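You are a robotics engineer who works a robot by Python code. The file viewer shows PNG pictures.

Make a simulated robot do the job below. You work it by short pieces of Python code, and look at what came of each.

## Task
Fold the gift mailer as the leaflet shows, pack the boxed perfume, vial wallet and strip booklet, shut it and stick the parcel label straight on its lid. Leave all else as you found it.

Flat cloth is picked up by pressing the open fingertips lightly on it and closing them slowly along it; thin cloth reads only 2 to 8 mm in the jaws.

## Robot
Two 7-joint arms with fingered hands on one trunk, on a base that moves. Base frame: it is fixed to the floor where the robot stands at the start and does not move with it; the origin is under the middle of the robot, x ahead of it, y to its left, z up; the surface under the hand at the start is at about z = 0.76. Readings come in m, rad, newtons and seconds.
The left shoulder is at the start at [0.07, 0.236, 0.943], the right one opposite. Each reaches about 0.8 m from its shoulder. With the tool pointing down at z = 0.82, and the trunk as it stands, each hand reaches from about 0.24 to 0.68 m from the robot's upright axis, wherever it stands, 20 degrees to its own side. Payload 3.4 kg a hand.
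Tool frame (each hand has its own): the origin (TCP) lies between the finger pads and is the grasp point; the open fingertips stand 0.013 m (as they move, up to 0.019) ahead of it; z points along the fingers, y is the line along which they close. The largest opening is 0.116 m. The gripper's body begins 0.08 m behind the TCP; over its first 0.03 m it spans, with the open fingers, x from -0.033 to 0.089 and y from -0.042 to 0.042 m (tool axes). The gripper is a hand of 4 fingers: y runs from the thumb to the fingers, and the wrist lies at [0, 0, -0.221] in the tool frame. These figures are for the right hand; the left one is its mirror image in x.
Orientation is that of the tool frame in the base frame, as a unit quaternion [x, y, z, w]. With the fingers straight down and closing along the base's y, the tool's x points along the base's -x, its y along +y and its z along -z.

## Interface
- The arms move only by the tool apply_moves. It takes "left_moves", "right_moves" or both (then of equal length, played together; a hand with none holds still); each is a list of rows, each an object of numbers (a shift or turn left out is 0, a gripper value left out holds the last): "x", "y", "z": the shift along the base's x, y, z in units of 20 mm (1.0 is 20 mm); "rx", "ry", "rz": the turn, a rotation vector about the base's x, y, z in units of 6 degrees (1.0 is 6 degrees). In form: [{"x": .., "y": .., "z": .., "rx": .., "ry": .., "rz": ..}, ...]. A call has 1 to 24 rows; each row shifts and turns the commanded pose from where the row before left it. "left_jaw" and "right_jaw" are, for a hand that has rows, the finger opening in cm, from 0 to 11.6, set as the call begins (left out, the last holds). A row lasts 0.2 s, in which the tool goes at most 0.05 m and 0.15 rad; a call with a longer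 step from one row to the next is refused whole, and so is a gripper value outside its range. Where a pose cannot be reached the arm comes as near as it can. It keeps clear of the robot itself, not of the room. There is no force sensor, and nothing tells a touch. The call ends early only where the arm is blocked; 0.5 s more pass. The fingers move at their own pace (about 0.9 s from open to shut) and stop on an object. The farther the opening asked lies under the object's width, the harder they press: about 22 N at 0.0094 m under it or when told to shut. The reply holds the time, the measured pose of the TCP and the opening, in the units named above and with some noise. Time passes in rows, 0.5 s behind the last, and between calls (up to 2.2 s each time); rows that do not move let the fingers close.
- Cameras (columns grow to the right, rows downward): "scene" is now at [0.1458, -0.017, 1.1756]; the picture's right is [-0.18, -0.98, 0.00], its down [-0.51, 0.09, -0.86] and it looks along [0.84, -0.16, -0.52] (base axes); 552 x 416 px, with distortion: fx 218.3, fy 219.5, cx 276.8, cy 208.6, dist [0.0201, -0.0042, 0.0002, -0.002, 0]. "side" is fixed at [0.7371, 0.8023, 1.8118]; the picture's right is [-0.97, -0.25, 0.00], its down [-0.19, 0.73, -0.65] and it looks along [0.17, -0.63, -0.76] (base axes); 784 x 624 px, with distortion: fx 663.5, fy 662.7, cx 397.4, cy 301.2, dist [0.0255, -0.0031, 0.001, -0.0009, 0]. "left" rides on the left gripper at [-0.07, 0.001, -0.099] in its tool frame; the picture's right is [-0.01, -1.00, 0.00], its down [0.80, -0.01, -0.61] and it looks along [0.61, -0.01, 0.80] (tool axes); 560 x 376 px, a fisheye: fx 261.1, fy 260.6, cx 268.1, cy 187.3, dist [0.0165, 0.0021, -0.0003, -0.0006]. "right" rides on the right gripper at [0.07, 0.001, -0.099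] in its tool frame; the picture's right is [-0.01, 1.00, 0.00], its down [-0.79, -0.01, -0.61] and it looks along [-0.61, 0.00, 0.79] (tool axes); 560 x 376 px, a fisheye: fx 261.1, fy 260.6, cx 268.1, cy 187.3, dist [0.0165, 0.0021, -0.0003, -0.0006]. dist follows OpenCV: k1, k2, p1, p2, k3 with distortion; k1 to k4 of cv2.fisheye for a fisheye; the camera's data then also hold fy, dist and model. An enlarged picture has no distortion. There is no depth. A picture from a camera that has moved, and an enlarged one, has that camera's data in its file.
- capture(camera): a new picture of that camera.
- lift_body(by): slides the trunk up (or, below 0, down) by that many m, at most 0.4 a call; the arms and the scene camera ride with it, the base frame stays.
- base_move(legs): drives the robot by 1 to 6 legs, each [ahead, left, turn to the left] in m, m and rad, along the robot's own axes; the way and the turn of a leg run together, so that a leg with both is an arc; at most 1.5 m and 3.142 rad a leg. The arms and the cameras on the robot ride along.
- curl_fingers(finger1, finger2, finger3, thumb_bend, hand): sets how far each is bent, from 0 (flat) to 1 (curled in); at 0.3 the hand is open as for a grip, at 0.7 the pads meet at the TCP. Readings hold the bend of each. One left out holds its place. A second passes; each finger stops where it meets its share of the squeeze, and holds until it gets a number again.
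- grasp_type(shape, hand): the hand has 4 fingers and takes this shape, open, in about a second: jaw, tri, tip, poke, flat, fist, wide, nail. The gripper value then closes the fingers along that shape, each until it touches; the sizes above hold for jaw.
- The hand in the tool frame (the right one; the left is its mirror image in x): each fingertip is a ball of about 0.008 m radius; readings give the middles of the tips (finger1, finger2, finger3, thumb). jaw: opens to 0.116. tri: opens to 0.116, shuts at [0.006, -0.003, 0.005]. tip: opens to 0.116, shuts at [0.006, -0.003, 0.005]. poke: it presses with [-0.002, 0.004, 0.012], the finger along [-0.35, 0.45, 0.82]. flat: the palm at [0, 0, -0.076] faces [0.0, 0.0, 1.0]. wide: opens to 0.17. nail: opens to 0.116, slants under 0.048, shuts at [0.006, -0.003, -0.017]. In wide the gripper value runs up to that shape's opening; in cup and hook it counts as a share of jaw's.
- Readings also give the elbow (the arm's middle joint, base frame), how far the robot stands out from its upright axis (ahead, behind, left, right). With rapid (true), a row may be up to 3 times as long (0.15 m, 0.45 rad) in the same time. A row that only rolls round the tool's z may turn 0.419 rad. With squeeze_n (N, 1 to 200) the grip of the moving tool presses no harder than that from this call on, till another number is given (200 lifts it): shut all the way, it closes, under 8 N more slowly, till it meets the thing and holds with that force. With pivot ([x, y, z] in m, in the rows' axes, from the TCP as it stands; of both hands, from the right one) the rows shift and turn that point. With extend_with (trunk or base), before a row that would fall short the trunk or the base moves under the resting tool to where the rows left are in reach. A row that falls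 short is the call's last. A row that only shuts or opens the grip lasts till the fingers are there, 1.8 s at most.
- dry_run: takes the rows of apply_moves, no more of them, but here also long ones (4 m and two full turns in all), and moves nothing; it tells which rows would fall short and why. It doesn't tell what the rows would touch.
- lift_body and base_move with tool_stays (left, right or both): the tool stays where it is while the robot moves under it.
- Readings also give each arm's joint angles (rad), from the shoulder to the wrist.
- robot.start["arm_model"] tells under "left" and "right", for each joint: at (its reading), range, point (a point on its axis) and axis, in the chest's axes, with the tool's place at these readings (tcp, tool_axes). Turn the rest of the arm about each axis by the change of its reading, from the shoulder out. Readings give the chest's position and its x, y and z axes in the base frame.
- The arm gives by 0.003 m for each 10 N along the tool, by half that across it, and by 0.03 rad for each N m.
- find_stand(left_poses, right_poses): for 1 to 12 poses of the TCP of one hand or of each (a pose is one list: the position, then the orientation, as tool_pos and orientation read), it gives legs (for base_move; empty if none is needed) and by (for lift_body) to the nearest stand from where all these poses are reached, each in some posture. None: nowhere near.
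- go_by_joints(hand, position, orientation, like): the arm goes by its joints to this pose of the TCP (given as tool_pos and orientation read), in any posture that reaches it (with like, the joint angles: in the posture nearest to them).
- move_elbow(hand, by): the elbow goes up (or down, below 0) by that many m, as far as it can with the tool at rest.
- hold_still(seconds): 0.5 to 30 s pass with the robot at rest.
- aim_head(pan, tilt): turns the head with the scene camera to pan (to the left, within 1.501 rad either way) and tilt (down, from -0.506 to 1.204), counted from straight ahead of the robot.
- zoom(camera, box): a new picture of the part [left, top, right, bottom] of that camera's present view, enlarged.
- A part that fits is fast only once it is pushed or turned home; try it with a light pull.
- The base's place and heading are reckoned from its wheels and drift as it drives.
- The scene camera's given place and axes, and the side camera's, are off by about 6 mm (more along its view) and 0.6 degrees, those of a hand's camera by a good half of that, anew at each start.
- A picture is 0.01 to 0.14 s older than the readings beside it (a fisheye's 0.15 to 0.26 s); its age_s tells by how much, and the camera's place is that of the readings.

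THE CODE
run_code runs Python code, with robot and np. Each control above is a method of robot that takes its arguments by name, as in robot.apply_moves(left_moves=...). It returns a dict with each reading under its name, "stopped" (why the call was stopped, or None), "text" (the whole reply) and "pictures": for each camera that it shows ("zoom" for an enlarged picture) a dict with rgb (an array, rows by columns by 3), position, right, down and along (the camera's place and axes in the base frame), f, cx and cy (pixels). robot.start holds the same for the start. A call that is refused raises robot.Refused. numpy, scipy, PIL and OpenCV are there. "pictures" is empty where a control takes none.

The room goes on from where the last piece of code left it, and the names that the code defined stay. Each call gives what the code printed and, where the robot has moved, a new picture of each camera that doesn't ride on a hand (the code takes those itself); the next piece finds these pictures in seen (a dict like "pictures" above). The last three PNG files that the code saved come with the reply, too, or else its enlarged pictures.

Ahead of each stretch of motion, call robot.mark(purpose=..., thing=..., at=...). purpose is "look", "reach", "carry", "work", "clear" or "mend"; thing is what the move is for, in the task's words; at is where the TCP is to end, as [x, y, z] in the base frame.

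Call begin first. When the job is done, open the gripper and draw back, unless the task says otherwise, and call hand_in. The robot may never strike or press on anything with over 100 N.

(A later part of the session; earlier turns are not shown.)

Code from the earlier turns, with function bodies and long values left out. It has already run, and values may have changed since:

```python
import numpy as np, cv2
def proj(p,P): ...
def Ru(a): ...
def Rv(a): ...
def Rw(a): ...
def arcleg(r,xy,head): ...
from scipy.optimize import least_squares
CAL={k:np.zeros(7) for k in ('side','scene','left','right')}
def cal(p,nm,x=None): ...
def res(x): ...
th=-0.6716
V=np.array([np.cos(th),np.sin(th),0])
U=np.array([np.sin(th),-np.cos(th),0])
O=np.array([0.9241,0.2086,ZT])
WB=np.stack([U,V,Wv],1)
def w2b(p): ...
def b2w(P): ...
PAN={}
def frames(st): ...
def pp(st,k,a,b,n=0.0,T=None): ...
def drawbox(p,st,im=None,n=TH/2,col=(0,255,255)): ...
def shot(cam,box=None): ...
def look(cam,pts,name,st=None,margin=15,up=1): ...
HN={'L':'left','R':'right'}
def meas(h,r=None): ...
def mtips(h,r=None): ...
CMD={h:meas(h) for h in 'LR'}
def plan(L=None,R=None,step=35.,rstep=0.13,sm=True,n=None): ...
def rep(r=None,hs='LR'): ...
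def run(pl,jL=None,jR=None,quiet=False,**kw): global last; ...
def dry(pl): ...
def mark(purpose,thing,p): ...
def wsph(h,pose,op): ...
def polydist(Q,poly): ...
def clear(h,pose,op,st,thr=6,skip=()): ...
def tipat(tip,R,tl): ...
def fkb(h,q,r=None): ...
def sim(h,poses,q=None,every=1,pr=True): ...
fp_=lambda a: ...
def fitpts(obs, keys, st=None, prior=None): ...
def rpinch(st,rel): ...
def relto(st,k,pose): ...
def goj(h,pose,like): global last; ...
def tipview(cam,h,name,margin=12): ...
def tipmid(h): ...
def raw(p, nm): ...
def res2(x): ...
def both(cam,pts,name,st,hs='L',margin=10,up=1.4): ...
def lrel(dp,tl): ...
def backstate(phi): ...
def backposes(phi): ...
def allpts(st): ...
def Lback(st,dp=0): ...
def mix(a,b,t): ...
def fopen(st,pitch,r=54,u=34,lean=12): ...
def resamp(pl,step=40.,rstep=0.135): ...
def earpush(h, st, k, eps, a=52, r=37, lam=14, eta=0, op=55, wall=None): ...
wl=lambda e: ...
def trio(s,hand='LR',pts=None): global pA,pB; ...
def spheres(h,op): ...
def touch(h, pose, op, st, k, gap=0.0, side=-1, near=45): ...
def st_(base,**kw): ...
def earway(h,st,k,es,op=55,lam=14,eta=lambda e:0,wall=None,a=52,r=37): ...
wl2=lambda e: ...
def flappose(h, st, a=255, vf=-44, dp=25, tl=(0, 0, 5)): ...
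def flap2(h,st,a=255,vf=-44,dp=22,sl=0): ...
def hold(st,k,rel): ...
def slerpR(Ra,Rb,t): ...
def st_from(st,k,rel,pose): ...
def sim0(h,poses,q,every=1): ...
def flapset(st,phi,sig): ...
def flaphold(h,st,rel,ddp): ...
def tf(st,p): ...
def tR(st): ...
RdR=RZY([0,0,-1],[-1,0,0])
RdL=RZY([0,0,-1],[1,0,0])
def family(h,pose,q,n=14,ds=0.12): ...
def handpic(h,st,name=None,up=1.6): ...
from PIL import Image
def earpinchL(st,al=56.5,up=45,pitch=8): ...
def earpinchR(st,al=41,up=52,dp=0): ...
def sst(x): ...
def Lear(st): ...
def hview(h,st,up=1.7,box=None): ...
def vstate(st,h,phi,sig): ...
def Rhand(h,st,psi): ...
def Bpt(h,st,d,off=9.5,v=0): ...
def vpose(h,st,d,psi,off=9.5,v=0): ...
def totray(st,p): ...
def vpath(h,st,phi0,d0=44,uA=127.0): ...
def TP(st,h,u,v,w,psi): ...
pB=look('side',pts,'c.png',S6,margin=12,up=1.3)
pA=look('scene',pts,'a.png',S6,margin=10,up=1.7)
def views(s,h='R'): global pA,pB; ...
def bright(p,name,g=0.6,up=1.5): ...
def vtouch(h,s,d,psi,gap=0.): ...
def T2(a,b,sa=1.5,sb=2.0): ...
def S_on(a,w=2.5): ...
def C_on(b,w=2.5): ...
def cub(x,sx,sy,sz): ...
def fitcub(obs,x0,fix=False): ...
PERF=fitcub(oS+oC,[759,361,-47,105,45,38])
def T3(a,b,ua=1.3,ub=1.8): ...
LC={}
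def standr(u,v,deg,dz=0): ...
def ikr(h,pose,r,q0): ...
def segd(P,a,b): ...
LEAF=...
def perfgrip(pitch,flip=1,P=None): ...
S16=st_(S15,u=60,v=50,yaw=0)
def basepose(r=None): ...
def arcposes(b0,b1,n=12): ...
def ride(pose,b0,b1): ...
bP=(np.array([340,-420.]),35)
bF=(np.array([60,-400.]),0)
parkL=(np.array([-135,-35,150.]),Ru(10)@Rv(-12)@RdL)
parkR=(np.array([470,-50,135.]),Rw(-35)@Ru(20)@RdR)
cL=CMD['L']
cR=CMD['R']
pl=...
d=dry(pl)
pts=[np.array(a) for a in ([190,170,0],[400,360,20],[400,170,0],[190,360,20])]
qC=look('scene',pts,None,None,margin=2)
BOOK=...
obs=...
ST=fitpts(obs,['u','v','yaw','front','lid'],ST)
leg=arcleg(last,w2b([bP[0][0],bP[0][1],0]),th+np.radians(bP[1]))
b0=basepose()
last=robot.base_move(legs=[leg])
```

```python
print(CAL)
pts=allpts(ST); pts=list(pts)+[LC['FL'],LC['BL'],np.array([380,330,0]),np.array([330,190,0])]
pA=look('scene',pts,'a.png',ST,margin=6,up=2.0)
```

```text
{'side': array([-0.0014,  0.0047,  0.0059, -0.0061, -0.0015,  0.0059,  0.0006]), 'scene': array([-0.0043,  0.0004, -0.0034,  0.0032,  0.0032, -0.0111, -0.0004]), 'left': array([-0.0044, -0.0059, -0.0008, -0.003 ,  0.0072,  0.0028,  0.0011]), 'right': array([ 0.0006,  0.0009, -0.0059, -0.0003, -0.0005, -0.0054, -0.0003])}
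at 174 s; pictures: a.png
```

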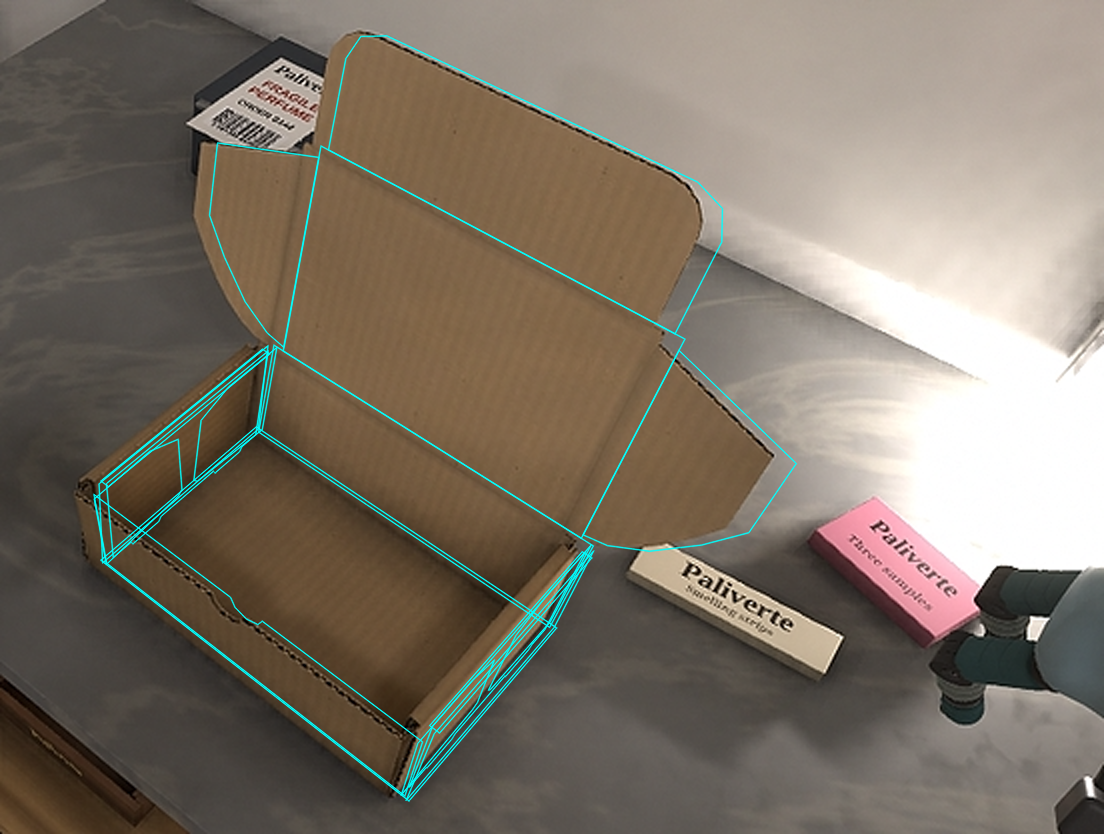

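```python
if 'cal0' not in globals():
    cal0=cal; DR=np.eye(3); DT=np.zeros(3)
    def cal(p,nm,x=None):
        q=cal0(p,nm,x)
        if nm=='side':
            for k in ('right','down','along'): q[k]=DR@q[k]
            q['position']=DR@q['position']+DT
        return q
def reregister(obs,apply=True):
    # obs: (picture of a robot-borne camera,(x,y),point in the work frame)
    global O,th,WB,U,V,DR,DT
    def f(x):
        o=[]
        for p,uv,P in obs:
            Q=w2b(Rw(x[2])@np.array(P,float)+[x[0],x[1],x[3]]); o+=list((proj(p,Q)[0]-uv)*np.linalg.norm(Q-p['position'])/p['f']*1000)
        return np.r_[o,x[3]*3]
    so=least_squares(f,np.zeros(4)); x=so.x; print('drift',x.round(2),'res',so.fun.round(1))
    if apply:
        O2=w2b([x[0],x[1],0]); Rz=Rw(x[2]); DT=Rz@(DT-O)+O2; DR=Rz@DR
        old={h:(w2b(CMD[h][0]),WB@CMD[h][1]) for h in 'LR'}
        O=O2; th=th+np.radians(x[2]); WB=Rz@WB; U=WB[:,0].copy(); V=WB[:,1].copy()
        for h in 'LR': CMD[h]=(b2w(old[h][0]),WB.T@old[h][1])
    return x
print(WB.round(3),np.round(U,3),np.round(V,3))
obs=[(pA,(202,143),pp(ST,'wL',-175,269)),(pA,(774,455),pp(ST,'wR',175,269)),(pA,(84,558),pp(ST,'base',-118,-76,-1.5)),(pA,(390,797),pp(ST,'base',118,-76,-1.5)),(pA,(80,493),pp(ST,'front',-113.5,-152.5)),(pA,(405,733),pp(ST,'front',113.5,-152.5)),(pA,(187,123),LC['FL']),(pA,(281,57),LC['BL']),(pA,(626,574),cub(BOOK,-1,-1,1)),(pA,(826,674),cub(BOOK,1,-1,1))]
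x=reregister(obs); print(basepose()); rep()
qs=look('side',list(mtips('R')),None,None,margin=14)
im=qs['rgb'].copy()
for P in mtips('R'):
    c=proj(qs,w2b(P))[0]; rr=0.008*qs['f']/((w2b(P)-qs['position'])@qs['along']); cv2.circle(im,(int(c[0]),int(c[1])),int(rr),(255,0,0),1)
Image.fromarray(im).save('b.png')
pA=look('scene',pts,'a.png',ST,margin=6,up=2.0)
```

```text
[[-0.622  0.783  0.   ]
 [-0.783 -0.622  0.   ]
 [ 0.     0.     1.   ]] [-0.622 -0.783  0.   ] [ 0.783 -0.622  0.   ]
drift [-8.16 -4.52  0.56 -0.23] res [-1.3 -2.2  0.6 -0.8  0.1  1.3  2.1  1.1 -2.5  0.3 -0.6  2.4  0.6 -0.3  1.6  0.   1.9 -3.1 -2.4  0.3 -0.7]
(array([ 338.3115, -415.1873]), np.float64(35.22941418171349))
L pos [-104.8 -190.9  149.9] err [0. 0. 0.] rot [-0.  0.  0.] w 0.064 q [ 1.26  1.24 -1.41  2.1   1.43 -1.24 -0.73] el [-165. -548.  386.]
R pos [396.6 148.3 135. ] err [-0. -0.  0.] rot [ 0. -0.  0.] w 0.0497 q [ 1.17  1.47 -1.4   2.17  1.06 -1.34 -0.18] el [681. -28. 400.]
at 174 s; pictures: b.png, a.png
```

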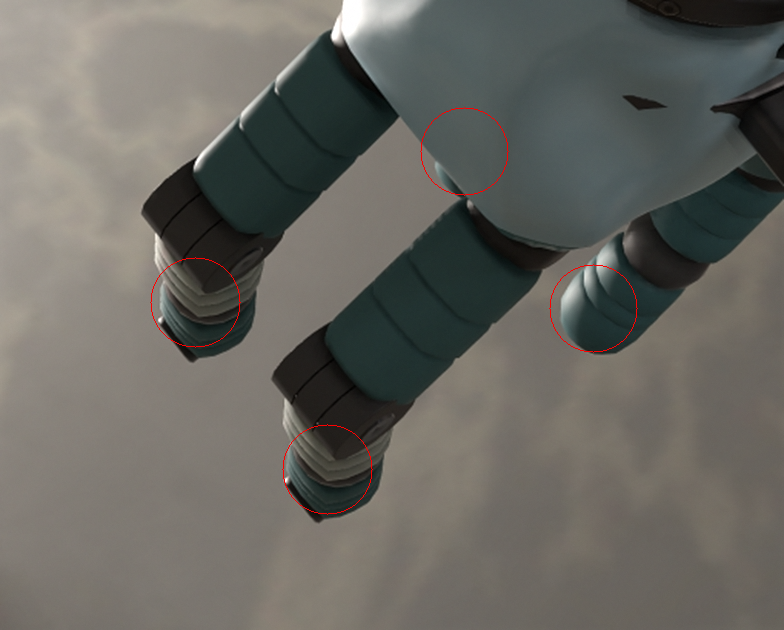

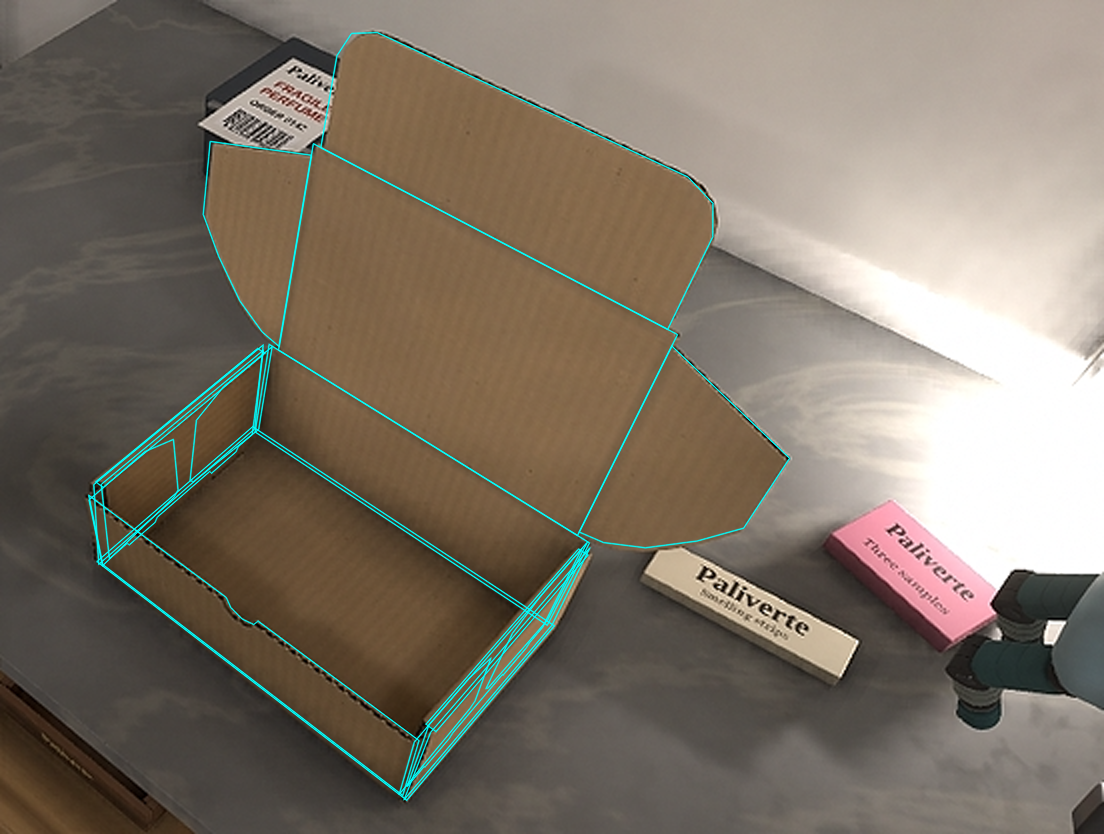

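```python
BOOK=fitcub([(pA,1,(641,578),(-1,-1,1)),(pA,1,(840,678),(1,-1,1)),(pA,1,(860,639),(1,1,1)),(pA,1,(836,685),(1,-1,0)),(pA,1,(679,546),(-1,1,1))],[260,208,4,120,29,8],fix=True)
WAL=fitcub([(pA,1,(890,500),(-1,1,1)),(pA,1,(829,532),(-1,-1,1)),(pA,1,(952,643),(1,-1,1)),(pA,1,(823,546),(-1,-1,0)),(pA,1,(944,653),(1,-1,0))],[323,300,-17,90,55,18])
gP=perfgrip(50,-1); gP=(gP[0]+[0,0,1.5],gP[1]); print(gP[0].round(),gP[1].round(2))
Rp=Rw(PERF[2])
preP=(gP[0]+Rp@np.array([0,-42,52.]),gP[1])
way=[(np.array([560,225,125.]),slerpR(CMD['R'][1],gP[1],0.62)),preP]
pl=plan(R=way,step=42,rstep=0.13)
Q=sim('R',pl['R']+[gP],pr=False)
for ps,q in zip(pl['R']+[gP],Q):
    F=family('R',ps,q,n=10); dd=[]
    for qq in F:
        pts_=fkb('R',qq)[2]; dd.append(min(min(segd(P,pts_[3],pts_[5]),np.linalg.norm(P-pts_[3])-15) for P in LEAF))
    c,r_,lab=wsph('R',ps,116); dh=(np.linalg.norm(c[:,None]-np.array(LEAF)[None],axis=-1)-r_[:,None]).min()
    print(ps[0].round(),q.round(2),'el',fkb('R',q)[2][3].round(),'arm-leaf %.0f..%.0f'%(min(dd),max(dd)),'hand-leaf %.0f'%dh,clear('R',ps,116,ST,thr=30))
d=dry({'R':pl['R']+plan(R=[preP,gP])['R'][-1:]}); ok='every row' in d['text']
```

```text
[262.9 212.3   4.8 119.5  29.4   8. ] [ 4.2 -2.3  2.   0.4  0.2  2.9  0.7  0.3 -7.1 -1.7]
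[325.5 305.6 -18.   91.3  54.1  11.3] [-0.1 -0.1  0.7  1.1  0.6  0.  -0.5 -1.  -0.7  0. ]
[766. 370.  35.] [[-0.55 -0.69  0.46]
 [-0.53  0.72  0.45]
 [-0.64  0.   -0.77]]
[432. 165. 133.] [ 1.14  1.53 -1.4   2.16  1.01 -1.32 -0.13] el [692. -36. 404.] arm-leaf 275..279 hand-leaf 227 {}
[468. 182. 131.] [ 1.12  1.59 -1.41  2.13  0.96 -1.3  -0.07] el [702. -46. 409.] arm-leaf 272..274 hand-leaf 192 {}
[503. 199. 128.] [ 1.1   1.63 -1.42  2.09  0.92 -1.28 -0.02] el [709. -55. 414.] arm-leaf 261..265 hand-leaf 159 {}
[538. 217. 125.] [ 1.07  1.66 -1.42  2.02  0.89 -1.25  0.02] el [713. -60. 417.] arm-leaf 245..250 hand-leaf 130 {}
[572. 236. 120.] [ 1.05  1.67 -1.43  1.94  0.87 -1.2   0.04] el [714. -62. 418.] arm-leaf 224..228 hand-leaf 107 {}
[606. 256. 114.] [ 1.03  1.66 -1.44  1.83  0.86 -1.15  0.05] el [713. -61. 417.] arm-leaf 199..201 hand-leaf 89 {}
[639. 277. 108.] [ 1.01  1.64 -1.44  1.7   0.85 -1.1   0.05] el [710. -57. 414.] arm-leaf 171..173 hand-leaf 77 {}
[671. 298. 101.] [ 0.99  1.6  -1.44  1.55  0.86 -1.04  0.03] el [705. -50. 408.] arm-leaf 142..143 hand-leaf 73 {}
[704. 319.  94.] [ 0.98  1.55 -1.44  1.38  0.88 -0.98  0.01] el [697. -41. 399.] arm-leaf 114..114 hand-leaf 64 {}
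[736. 340.  87.] [ 0.96  1.47 -1.44  1.18  0.91 -0.92 -0.04] el [684. -29. 387.] arm-leaf 88..89 hand-leaf 41 {}
[766. 370.  35.] [ 0.9   1.2  -1.45  0.66  1.07 -0.71 -0.26] el [633.  -0. 340.] arm-leaf 72..75 hand-leaf 43 {'table': (10.5, 'tip')}
dry 11 every row is in reach
right fingertips at the last pose, as now bent (base frame): [[0.777, -0.599, 0.775], [0.78, -0.628, 0.799], [0.715, -0.635, 0.799], [0.712, -0.607, 0.775]]
at 174 s; pictures: scene, side
```

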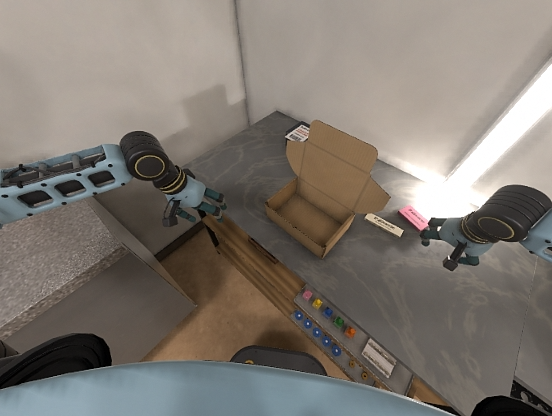

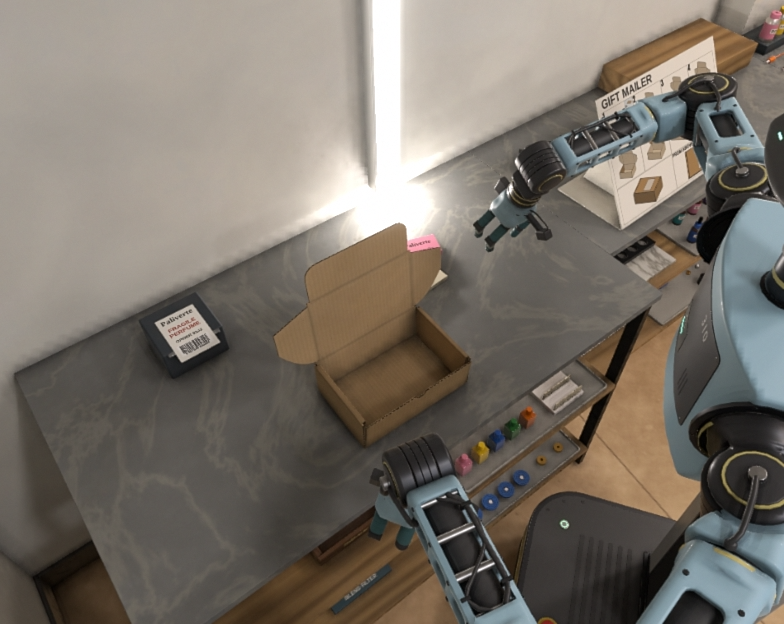

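```python
mark('reach','boxed perfume',gP[0])
run(pl,jR=11.6)
def drawcub(p,x,im=None,col=(0,255,0)):
    im=p['rgb'].copy() if im is None else im
    C={(a,b,c):cub(x,a,b,c) for a in(-1,1) for b in(-1,1) for c in(0,1)}
    for k1 in C:
        for k2 in C:
            if k1<k2 and sum(i!=j for i,j in zip(k1,k2))==1:
                L=proj(p,w2b(np.linspace(C[k1],C[k2],8))); cv2.polylines(im,[np.round(L*16).astype(np.int32)],False,col,1,cv2.LINE_AA,4)
    return im
qH=shot('right'); Image.fromarray(drawcub(qH,PERF,(255*(qH['rgb']/255.)**0.6).astype(np.uint8))).resize((1120,752),Image.LANCZOS).save('a.png')
qS=look('side',[np.array([600,150,300]),np.array([830,420,0]),np.array([830,100,0]),np.array([600,420,200])],None,None,margin=5); Image.fromarray(drawcub(qS,PERF)).save('b.png')
```

```text
R pos [739.4 341.7  86.1] err [ 3.4  1.4 -0.4] rot [-0.1 -0.1  0.2] w 0.1155 q [ 0.95  1.47 -1.43  1.16  0.91 -0.91 -0.05] el [684. -30. 388.]
at 177 s; pictures: scene, side, a.png, b.png
```

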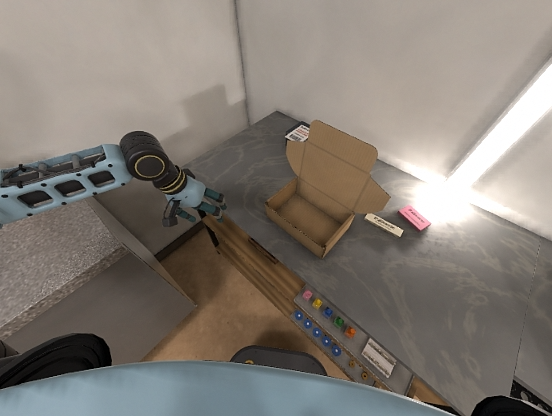

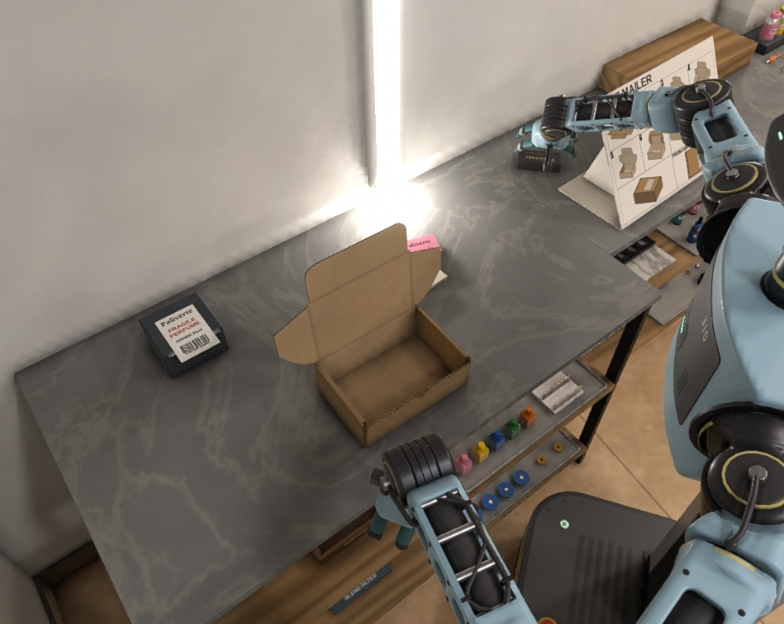

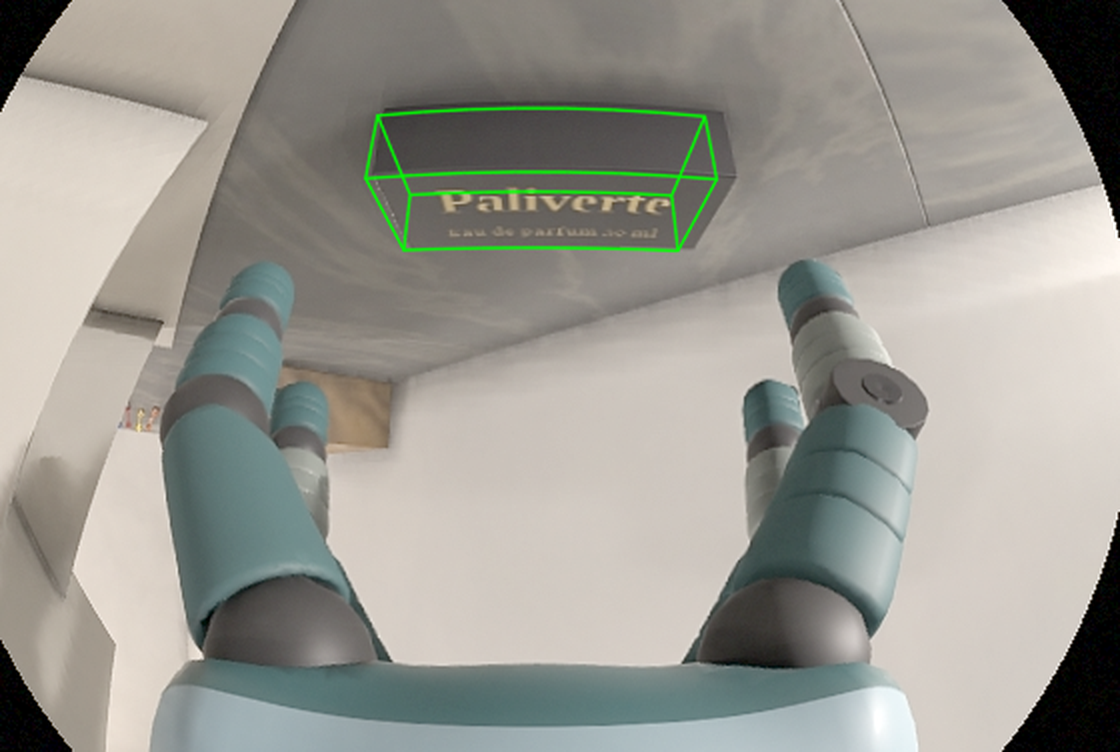

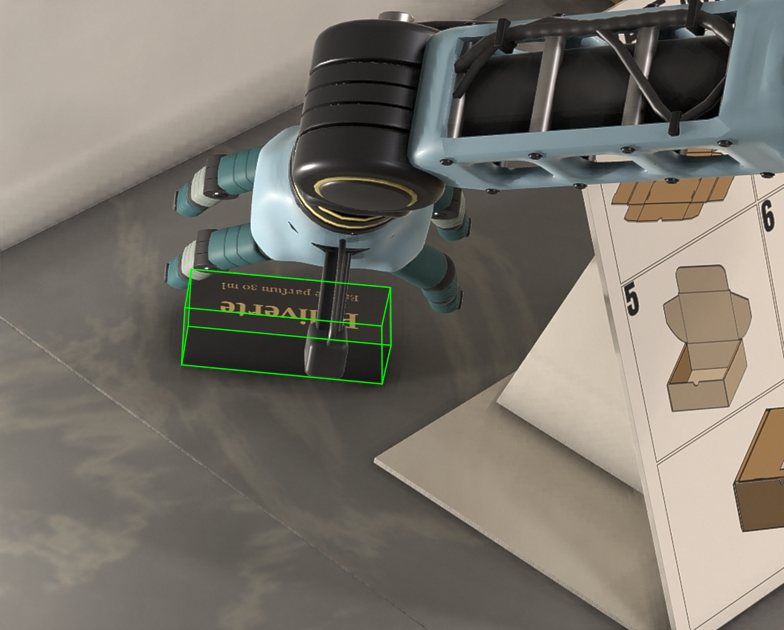

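```python
PH=fitcub([(qH,2,(385,107),(1,-1,0)),(qH,2,(722,112),(-1,-1,0)),(qH,2,(372,177),(1,-1,1)),(qH,2,(735,177),(-1,-1,1)),(qH,2,(411,250),(1,1,1)),(qH,2,(694,249),(-1,1,1))],PERF,fix=True)
gP=perfgrip(50,-1,PH); gP=(gP[0]+[0,0,1.5]-np.array([2.5,1,0])*0.6,gP[1]); print(gP[0].round(1))
mid=(gP[0]+Rw(PH[2])@np.array([0,-19,26.]),gP[1])
pl=plan(R=[mid,gP],step=20); d=dry(pl)
if 'every row' in d['text']:
    run(pl); print(mtips('R').round(1),[(Rw(-PH[2])@(t-[PH[0],PH[1],0])).round(1) for t in mtips('R')])
    qH=shot('right'); Image.fromarray(drawcub(qH,PH,(255*(qH['rgb']/255.)**0.6).astype(np.uint8))).resize((1120,752),Image.LANCZOS).save('a.png')
    qS=look('side',[np.array([680,280,60]),np.array([830,440,0]),np.array([830,280,0]),np.array([680,440,60])],None,None,margin=5); bright(qS,'b.png',up=1.2)
```

```text
[753.  362.8 -45.5 105.   49.7  25.4] [ 0.6  0.7 -0.7 -0.3  0.9 -0.9 -0.6 -0.6  0.8 -1.  -1.  -0.4]
[759.6 370.2  34.5]
dry 4 every row is in reach
right fingertips at the last pose, as now bent (base frame): [[0.815, -0.59, 0.775], [0.818, -0.619, 0.798], [0.687, -0.635, 0.799], [0.684, -0.606, 0.774]]
R pos [760.1 371.8  33.9] err [ 0.5  1.6 -0.6] rot [-0.3 -0.1 -0.1] w 0.1155 q [ 0.92  1.18 -1.49  0.64  1.09 -0.69 -0.27] el [629.  -2. 344.]
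[[705.3 410.4  18. ]
 [726.2 431.5  41.9]
 [819.  337.2  42.1]
 [798.2 316.4  17.9]] [array([-67.4,  -0.6,  18. ]), array([-67.8,  29. ,  41.9]), array([64.5, 29. , 42.1]), array([64.7, -0.4, 17.9])]
at 178 s; pictures: scene, side, a.png, b.png
```

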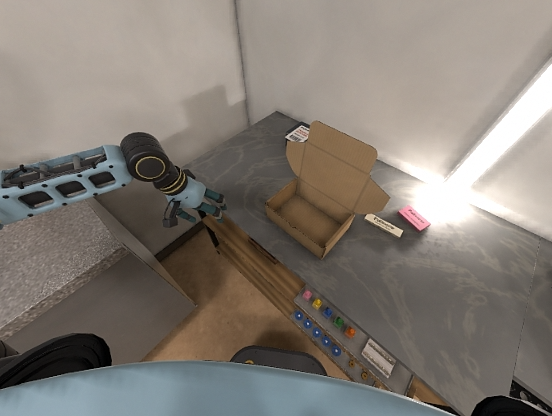

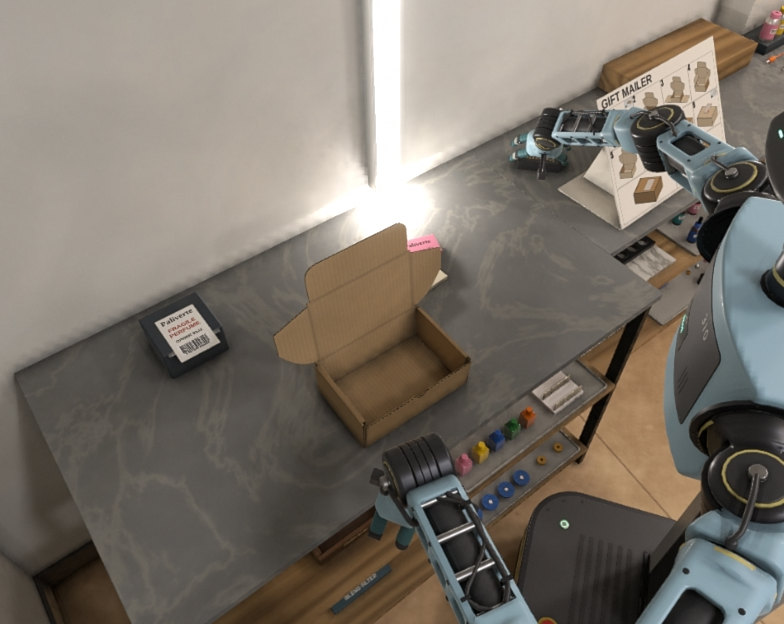

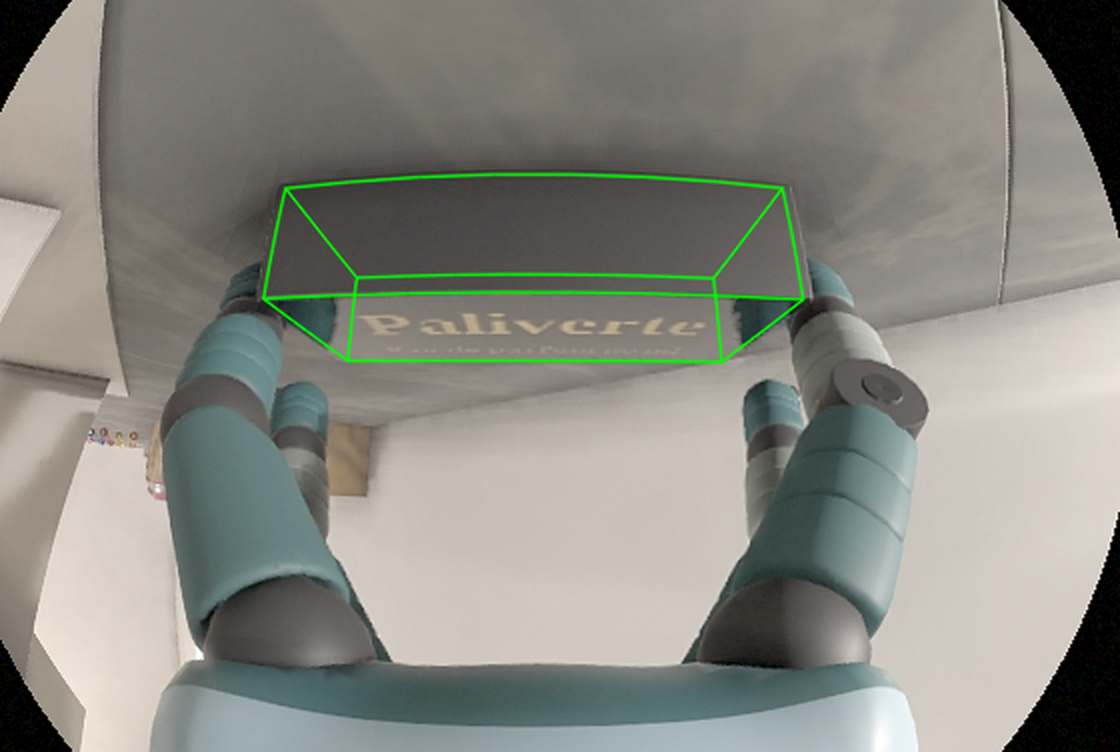

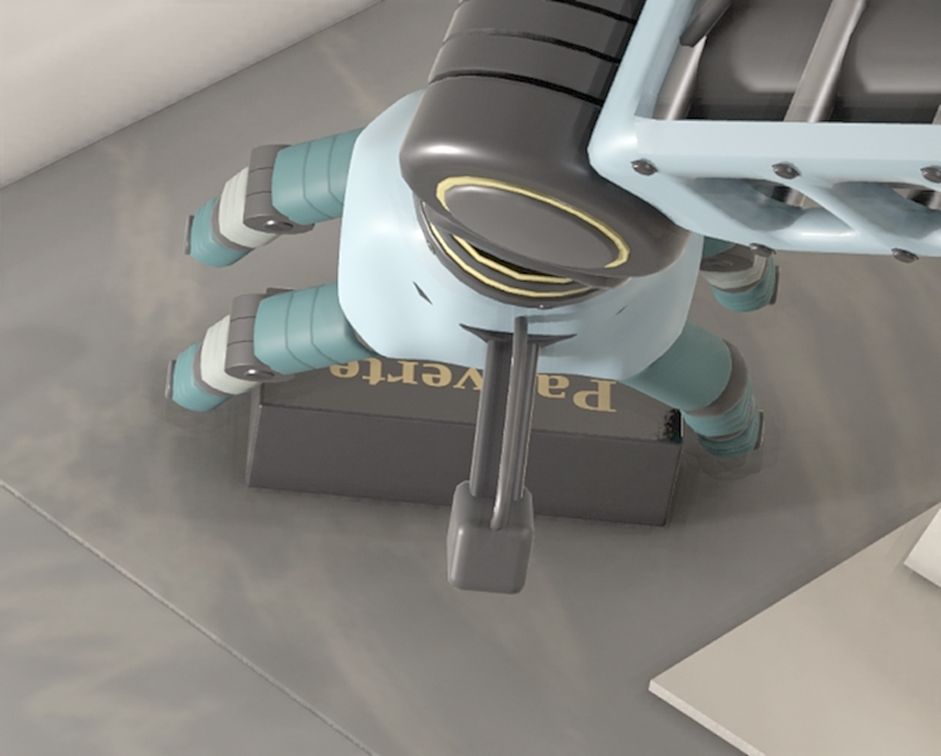

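```python
run({'R':[CMD['R']]},jR=8.8); print(last['right_fingertips'])
def inbox(st,u,v,wp,pitch,yaw=0,tl=(19,0,5)):
    return tipat(tf(st,[u,v,wp]),tR(st)@Rw(yaw)@Ru(90-pitch)@RdR,tl)
for p in (58,62,66): print(p,clear('R',inbox(ST,0,-19,21,p),116,ST,thr=15))
pl_=64
plc=inbox(ST,0,-19,21,pl_); tch=inbox(ST,0,-14.5,27,pl_)
up=(CMD['R'][0]+Rw(PH[2])@np.array([0,-38,50.]),CMD['R'][1])
over=inbox(ST,10,-22,116,pl_)
way=[up,(np.array([560,200,135.]),slerpR(up[1],over[1],0.35)),(np.array([260,25,150.]),slerpR(up[1],over[1],0.9)),(over[0]+[10,0,22],over[1]),inbox(ST,0,-16,70,pl_),tch]
pl=plan(R=way,step=40,rstep=0.12)
rel=relto({**ST},'base',CMD['R'])
PO=np.array([cub(PH,a,b,c) for a in (-1,0,1) for b in (-1,0,1) for c in (0,1)]); POt=(PO-meas('R')[0])@meas('R')[1]
def objclear(ps,POt,st):
    T=frames(st); W=ps[0]+POt@ps[1].T; out={}
    for k in PAN:
        Rk,t=T[k]; dd=polydist((W-t)@Rk,PAN[k][3]).min()
        if dd<20: out[k]=round(float(dd),1)
    return out
for ps in pl['R']: print(ps[0].round(),clear('R',ps,100,ST,thr=15),objclear(ps,POt,ST))
d=dry(pl); ok='every row' in d['text']
```

```text
R pos [759.9 371.5  34. ] err [ 0.3  1.4 -0.5] rot [-0.2 -0.  -0. ] w 0.0739 q [ 0.92  1.18 -1.49  0.64  1.09 -0.69 -0.27] el [629.  -2. 344.]
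[[0.0189, 0.0602, 0.0047], [-0.0192, 0.0303, 0.0091], [-0.0196, -0.031, 0.0086], [0.0176, -0.0592, 0.0053]]
58 {'base': (7.5, 'tip'), 'front': (10.7, 'palm'), 'table': (13.0, 'tip')}
62 {'base': (7.5, 'tip'), 'table': (13.0, 'tip')}
66 {'base': (7.5, 'tip'), 'table': (13.0, 'tip')}
[742. 353.  65.] {} {}
[716. 330.  84.] {} {}
[687. 306.  96.] {} {}
[658. 282. 106.] {} {}
[629. 257. 115.] {} {}
[598. 234. 122.] {} {}
[566. 211. 128.] {} {}
[534. 189. 132.] {} {}
[501. 168. 136.] {} {}
[468. 147. 139.] {} {}
[434. 126. 141.] {} {}
[400. 107. 143.] {} {}
[366.  87. 145.] {} {}
[330.  71. 146.] {} {}
[294.  55. 148.] {} {}
[256.  43. 149.] {} {}
[218.  35. 150.] {} {}
[179.  33. 150.] {} {}
[140.  37. 149.] {} {}
[102.  42. 142.] {} {}
[ 74.  46. 117.] {} {}
[65. 49. 79.] {} {}
[63. 51. 40.] {'base': (13.5, 'tip')} {'base': 0.3}
dry 23 every row is in reach
right fingertips at the last pose, as now bent (base frame): [[0.952, 0.192, 0.783], [0.962, 0.148, 0.796], [0.924, 0.099, 0.796], [0.879, 0.098, 0.783]]
at 180 s; pictures: scene, side
```

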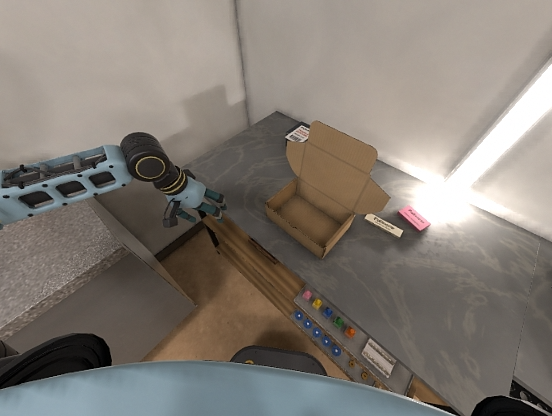

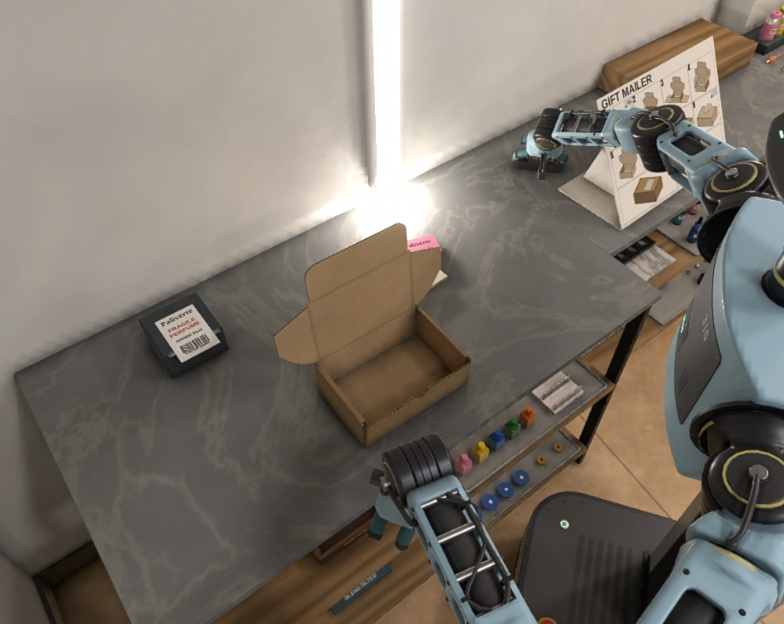

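```python
mark('carry','boxed perfume',plc[0])
P=pl['R']; run({'R':P[:2]}); print(last['right_fingertips'])
qH=shot('right'); im=(255*(qH['rgb']/255.)**0.6).astype(np.uint8)
m_=meas('R')
for c in proj(qH,w2b(m_[0]+POt@m_[1].T)): cv2.circle(im,(int(round(c[0])),int(round(c[1]))),2,(0,255,0),1)
Image.fromarray(im).resize((1120,752),Image.LANCZOS).save('a.png')
```

```text
R pos [717.  332.1  81.6] err [ 1.   1.7 -2.2] rot [ 0.  -0.3 -0.4] w 0.099 q [ 0.98  1.49 -1.48  1.26  0.88 -0.92  0.  ] el [688. -34. 393.]
[[0.0189, 0.0591, 0.0054], [-0.0188, 0.042, 0.0076], [-0.0176, -0.0427, 0.0078], [0.0176, -0.0592, 0.0053]]
at 181 s; pictures: scene, side, a.png
```

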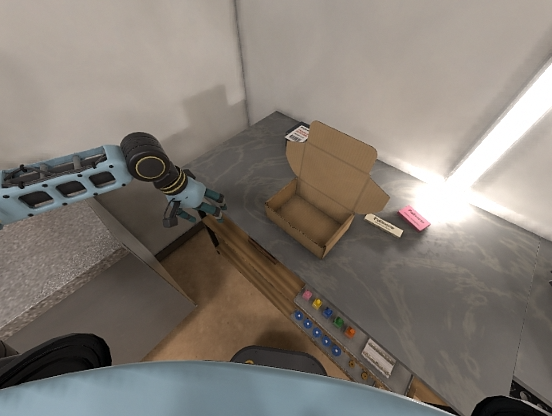

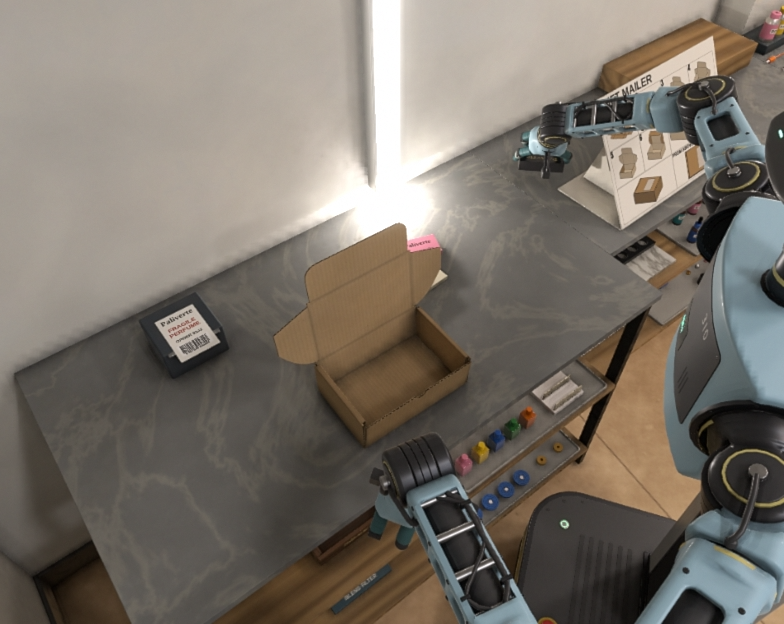

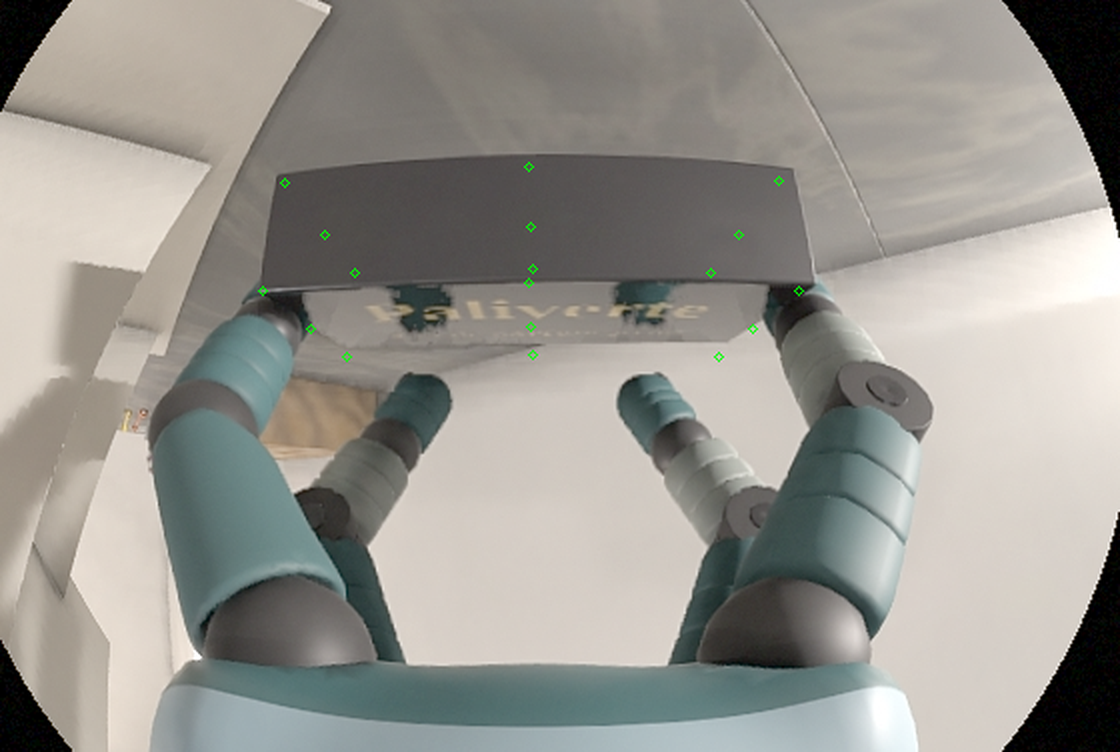

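```python
run({'R':P[2:21]}); print(last['right_fingertips'])
qH=shot('right'); im=drawbox(dict(qH,rgb=(255*(qH['rgb']/255.)**0.6).astype(np.uint8)),ST)
m_=meas('R')
for c in proj(qH,w2b(m_[0]+POt@m_[1].T)): cv2.circle(im,(int(round(c[0])),int(round(c[1]))),2,(0,255,0),1)
Image.fromarray(im).resize((1120,752),Image.LANCZOS).save('a.png')
pts=[pp(ST,'base',a,b) for a in (-117,117) for b in (-75,75)]+[m_[0]+[0,0,40]]
pB=look('side',pts,None,None,margin=8); im=drawbox(pB,ST)
for c in proj(pB,w2b(m_[0]+POt@m_[1].T)): cv2.circle(im,(int(round(c[0])),int(round(c[1]))),2,(0,255,0),1)
Image.fromarray(im).save('b.png')
```

```text
R pos [ 73.1  45.8 114.5] err [-0.6 -0.4 -2.9] rot [ 0.  -0.3  0.1] w 0.0825 q [ 1.23  0.25 -1.47  1.51  0.8  -1.69  0.27] el [374.   4. 324.]
[[0.0184, 0.0584, 0.004], [-0.0188, 0.0353, 0.007], [-0.0192, -0.0367, 0.006], [0.0185, -0.0568, 0.0039]]
at 186 s; pictures: scene, side, a.png, b.png
```

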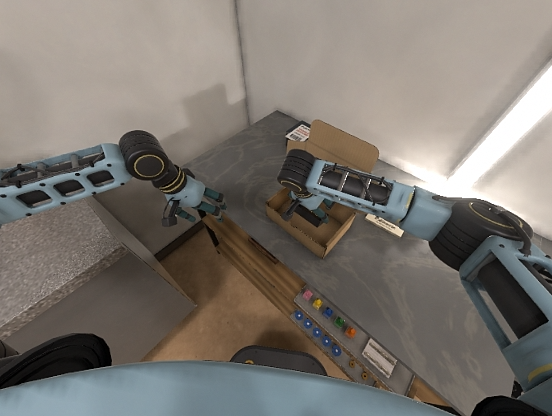

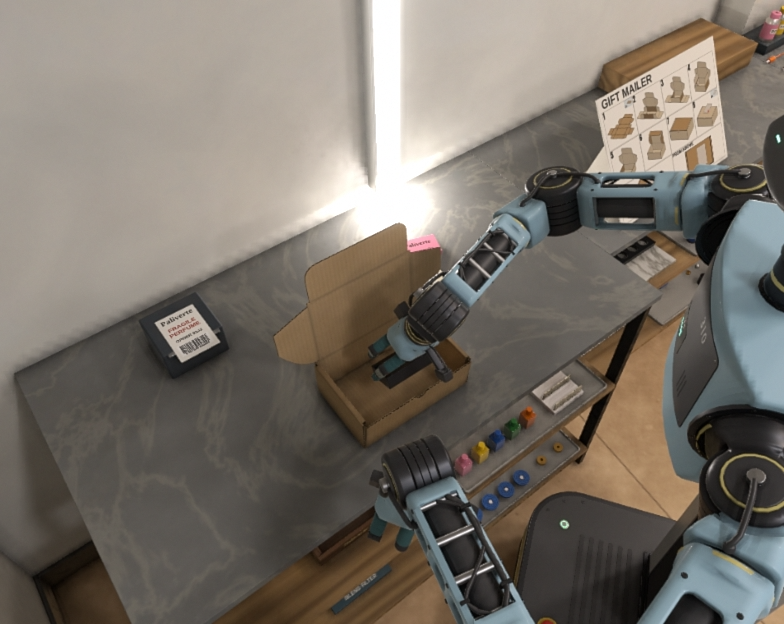

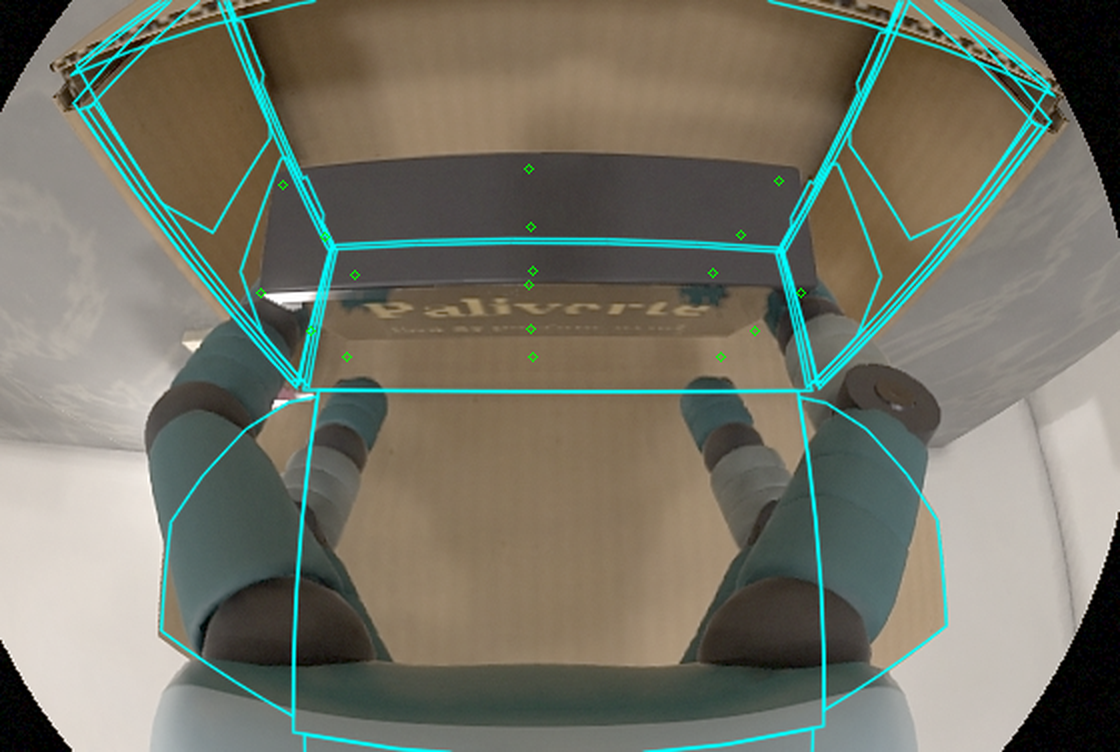

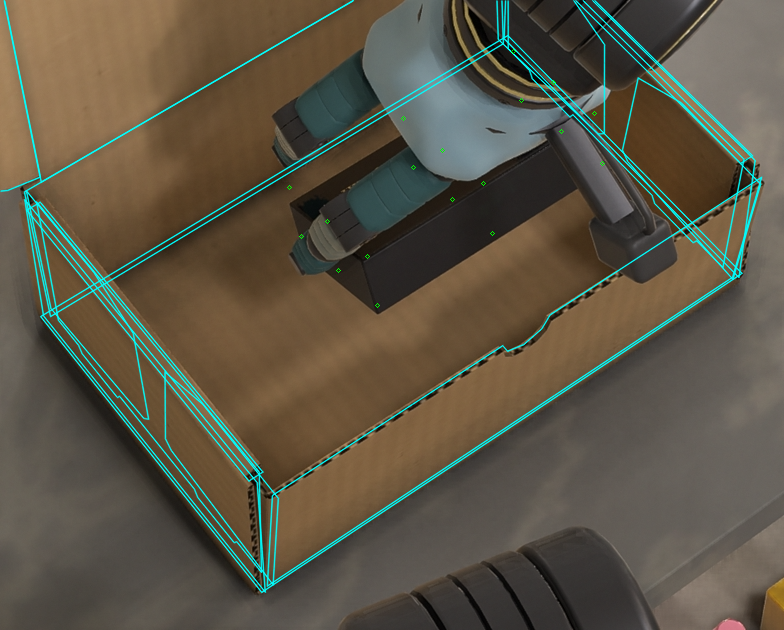

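```python
pl=plan(R=[inbox(ST,-1,-16,66,pl_),inbox(ST,-1,-14,40,pl_)],step=30)['R']+[inbox(ST,-1,-14,32,pl_),inbox(ST,-1,-18,25,pl_)]
run({'R':pl}); print(last['right_fingertips'])
def handview(h,st,objs=(),name='a.png',g=0.6):
    global qH
    qH=shot(HN[h]); im=drawbox(dict(qH,rgb=(255*(qH['rgb']/255.)**g).astype(np.uint8)),st) if st is not None else (255*(qH['rgb']/255.)**g).astype(np.uint8)
    for x in objs: im=drawcub(qH,x,im)
    Image.fromarray(im).resize((1120,752),Image.LANCZOS).save(name)
handview('R',None)
pB=look('side',pts,None,None,margin=8); bright(pB,'b.png',up=1.2)
```

```text
R pos [62.6 46.8 37.9] err [ 0.1 -0.5  0.1] rot [ 0.1 -0.2  0.1] w 0.097 q [ 1.13  0.17 -1.56  1.31  0.72 -1.52  0.27] el [361. -12. 298.]
[[0.0196, 0.0583, 0.0038], [-0.0187, 0.0459, 0.0071], [-0.0192, -0.0479, 0.0065], [0.0189, -0.058, 0.0049]]
at 188 s; pictures: scene, side, a.png, b.png
```

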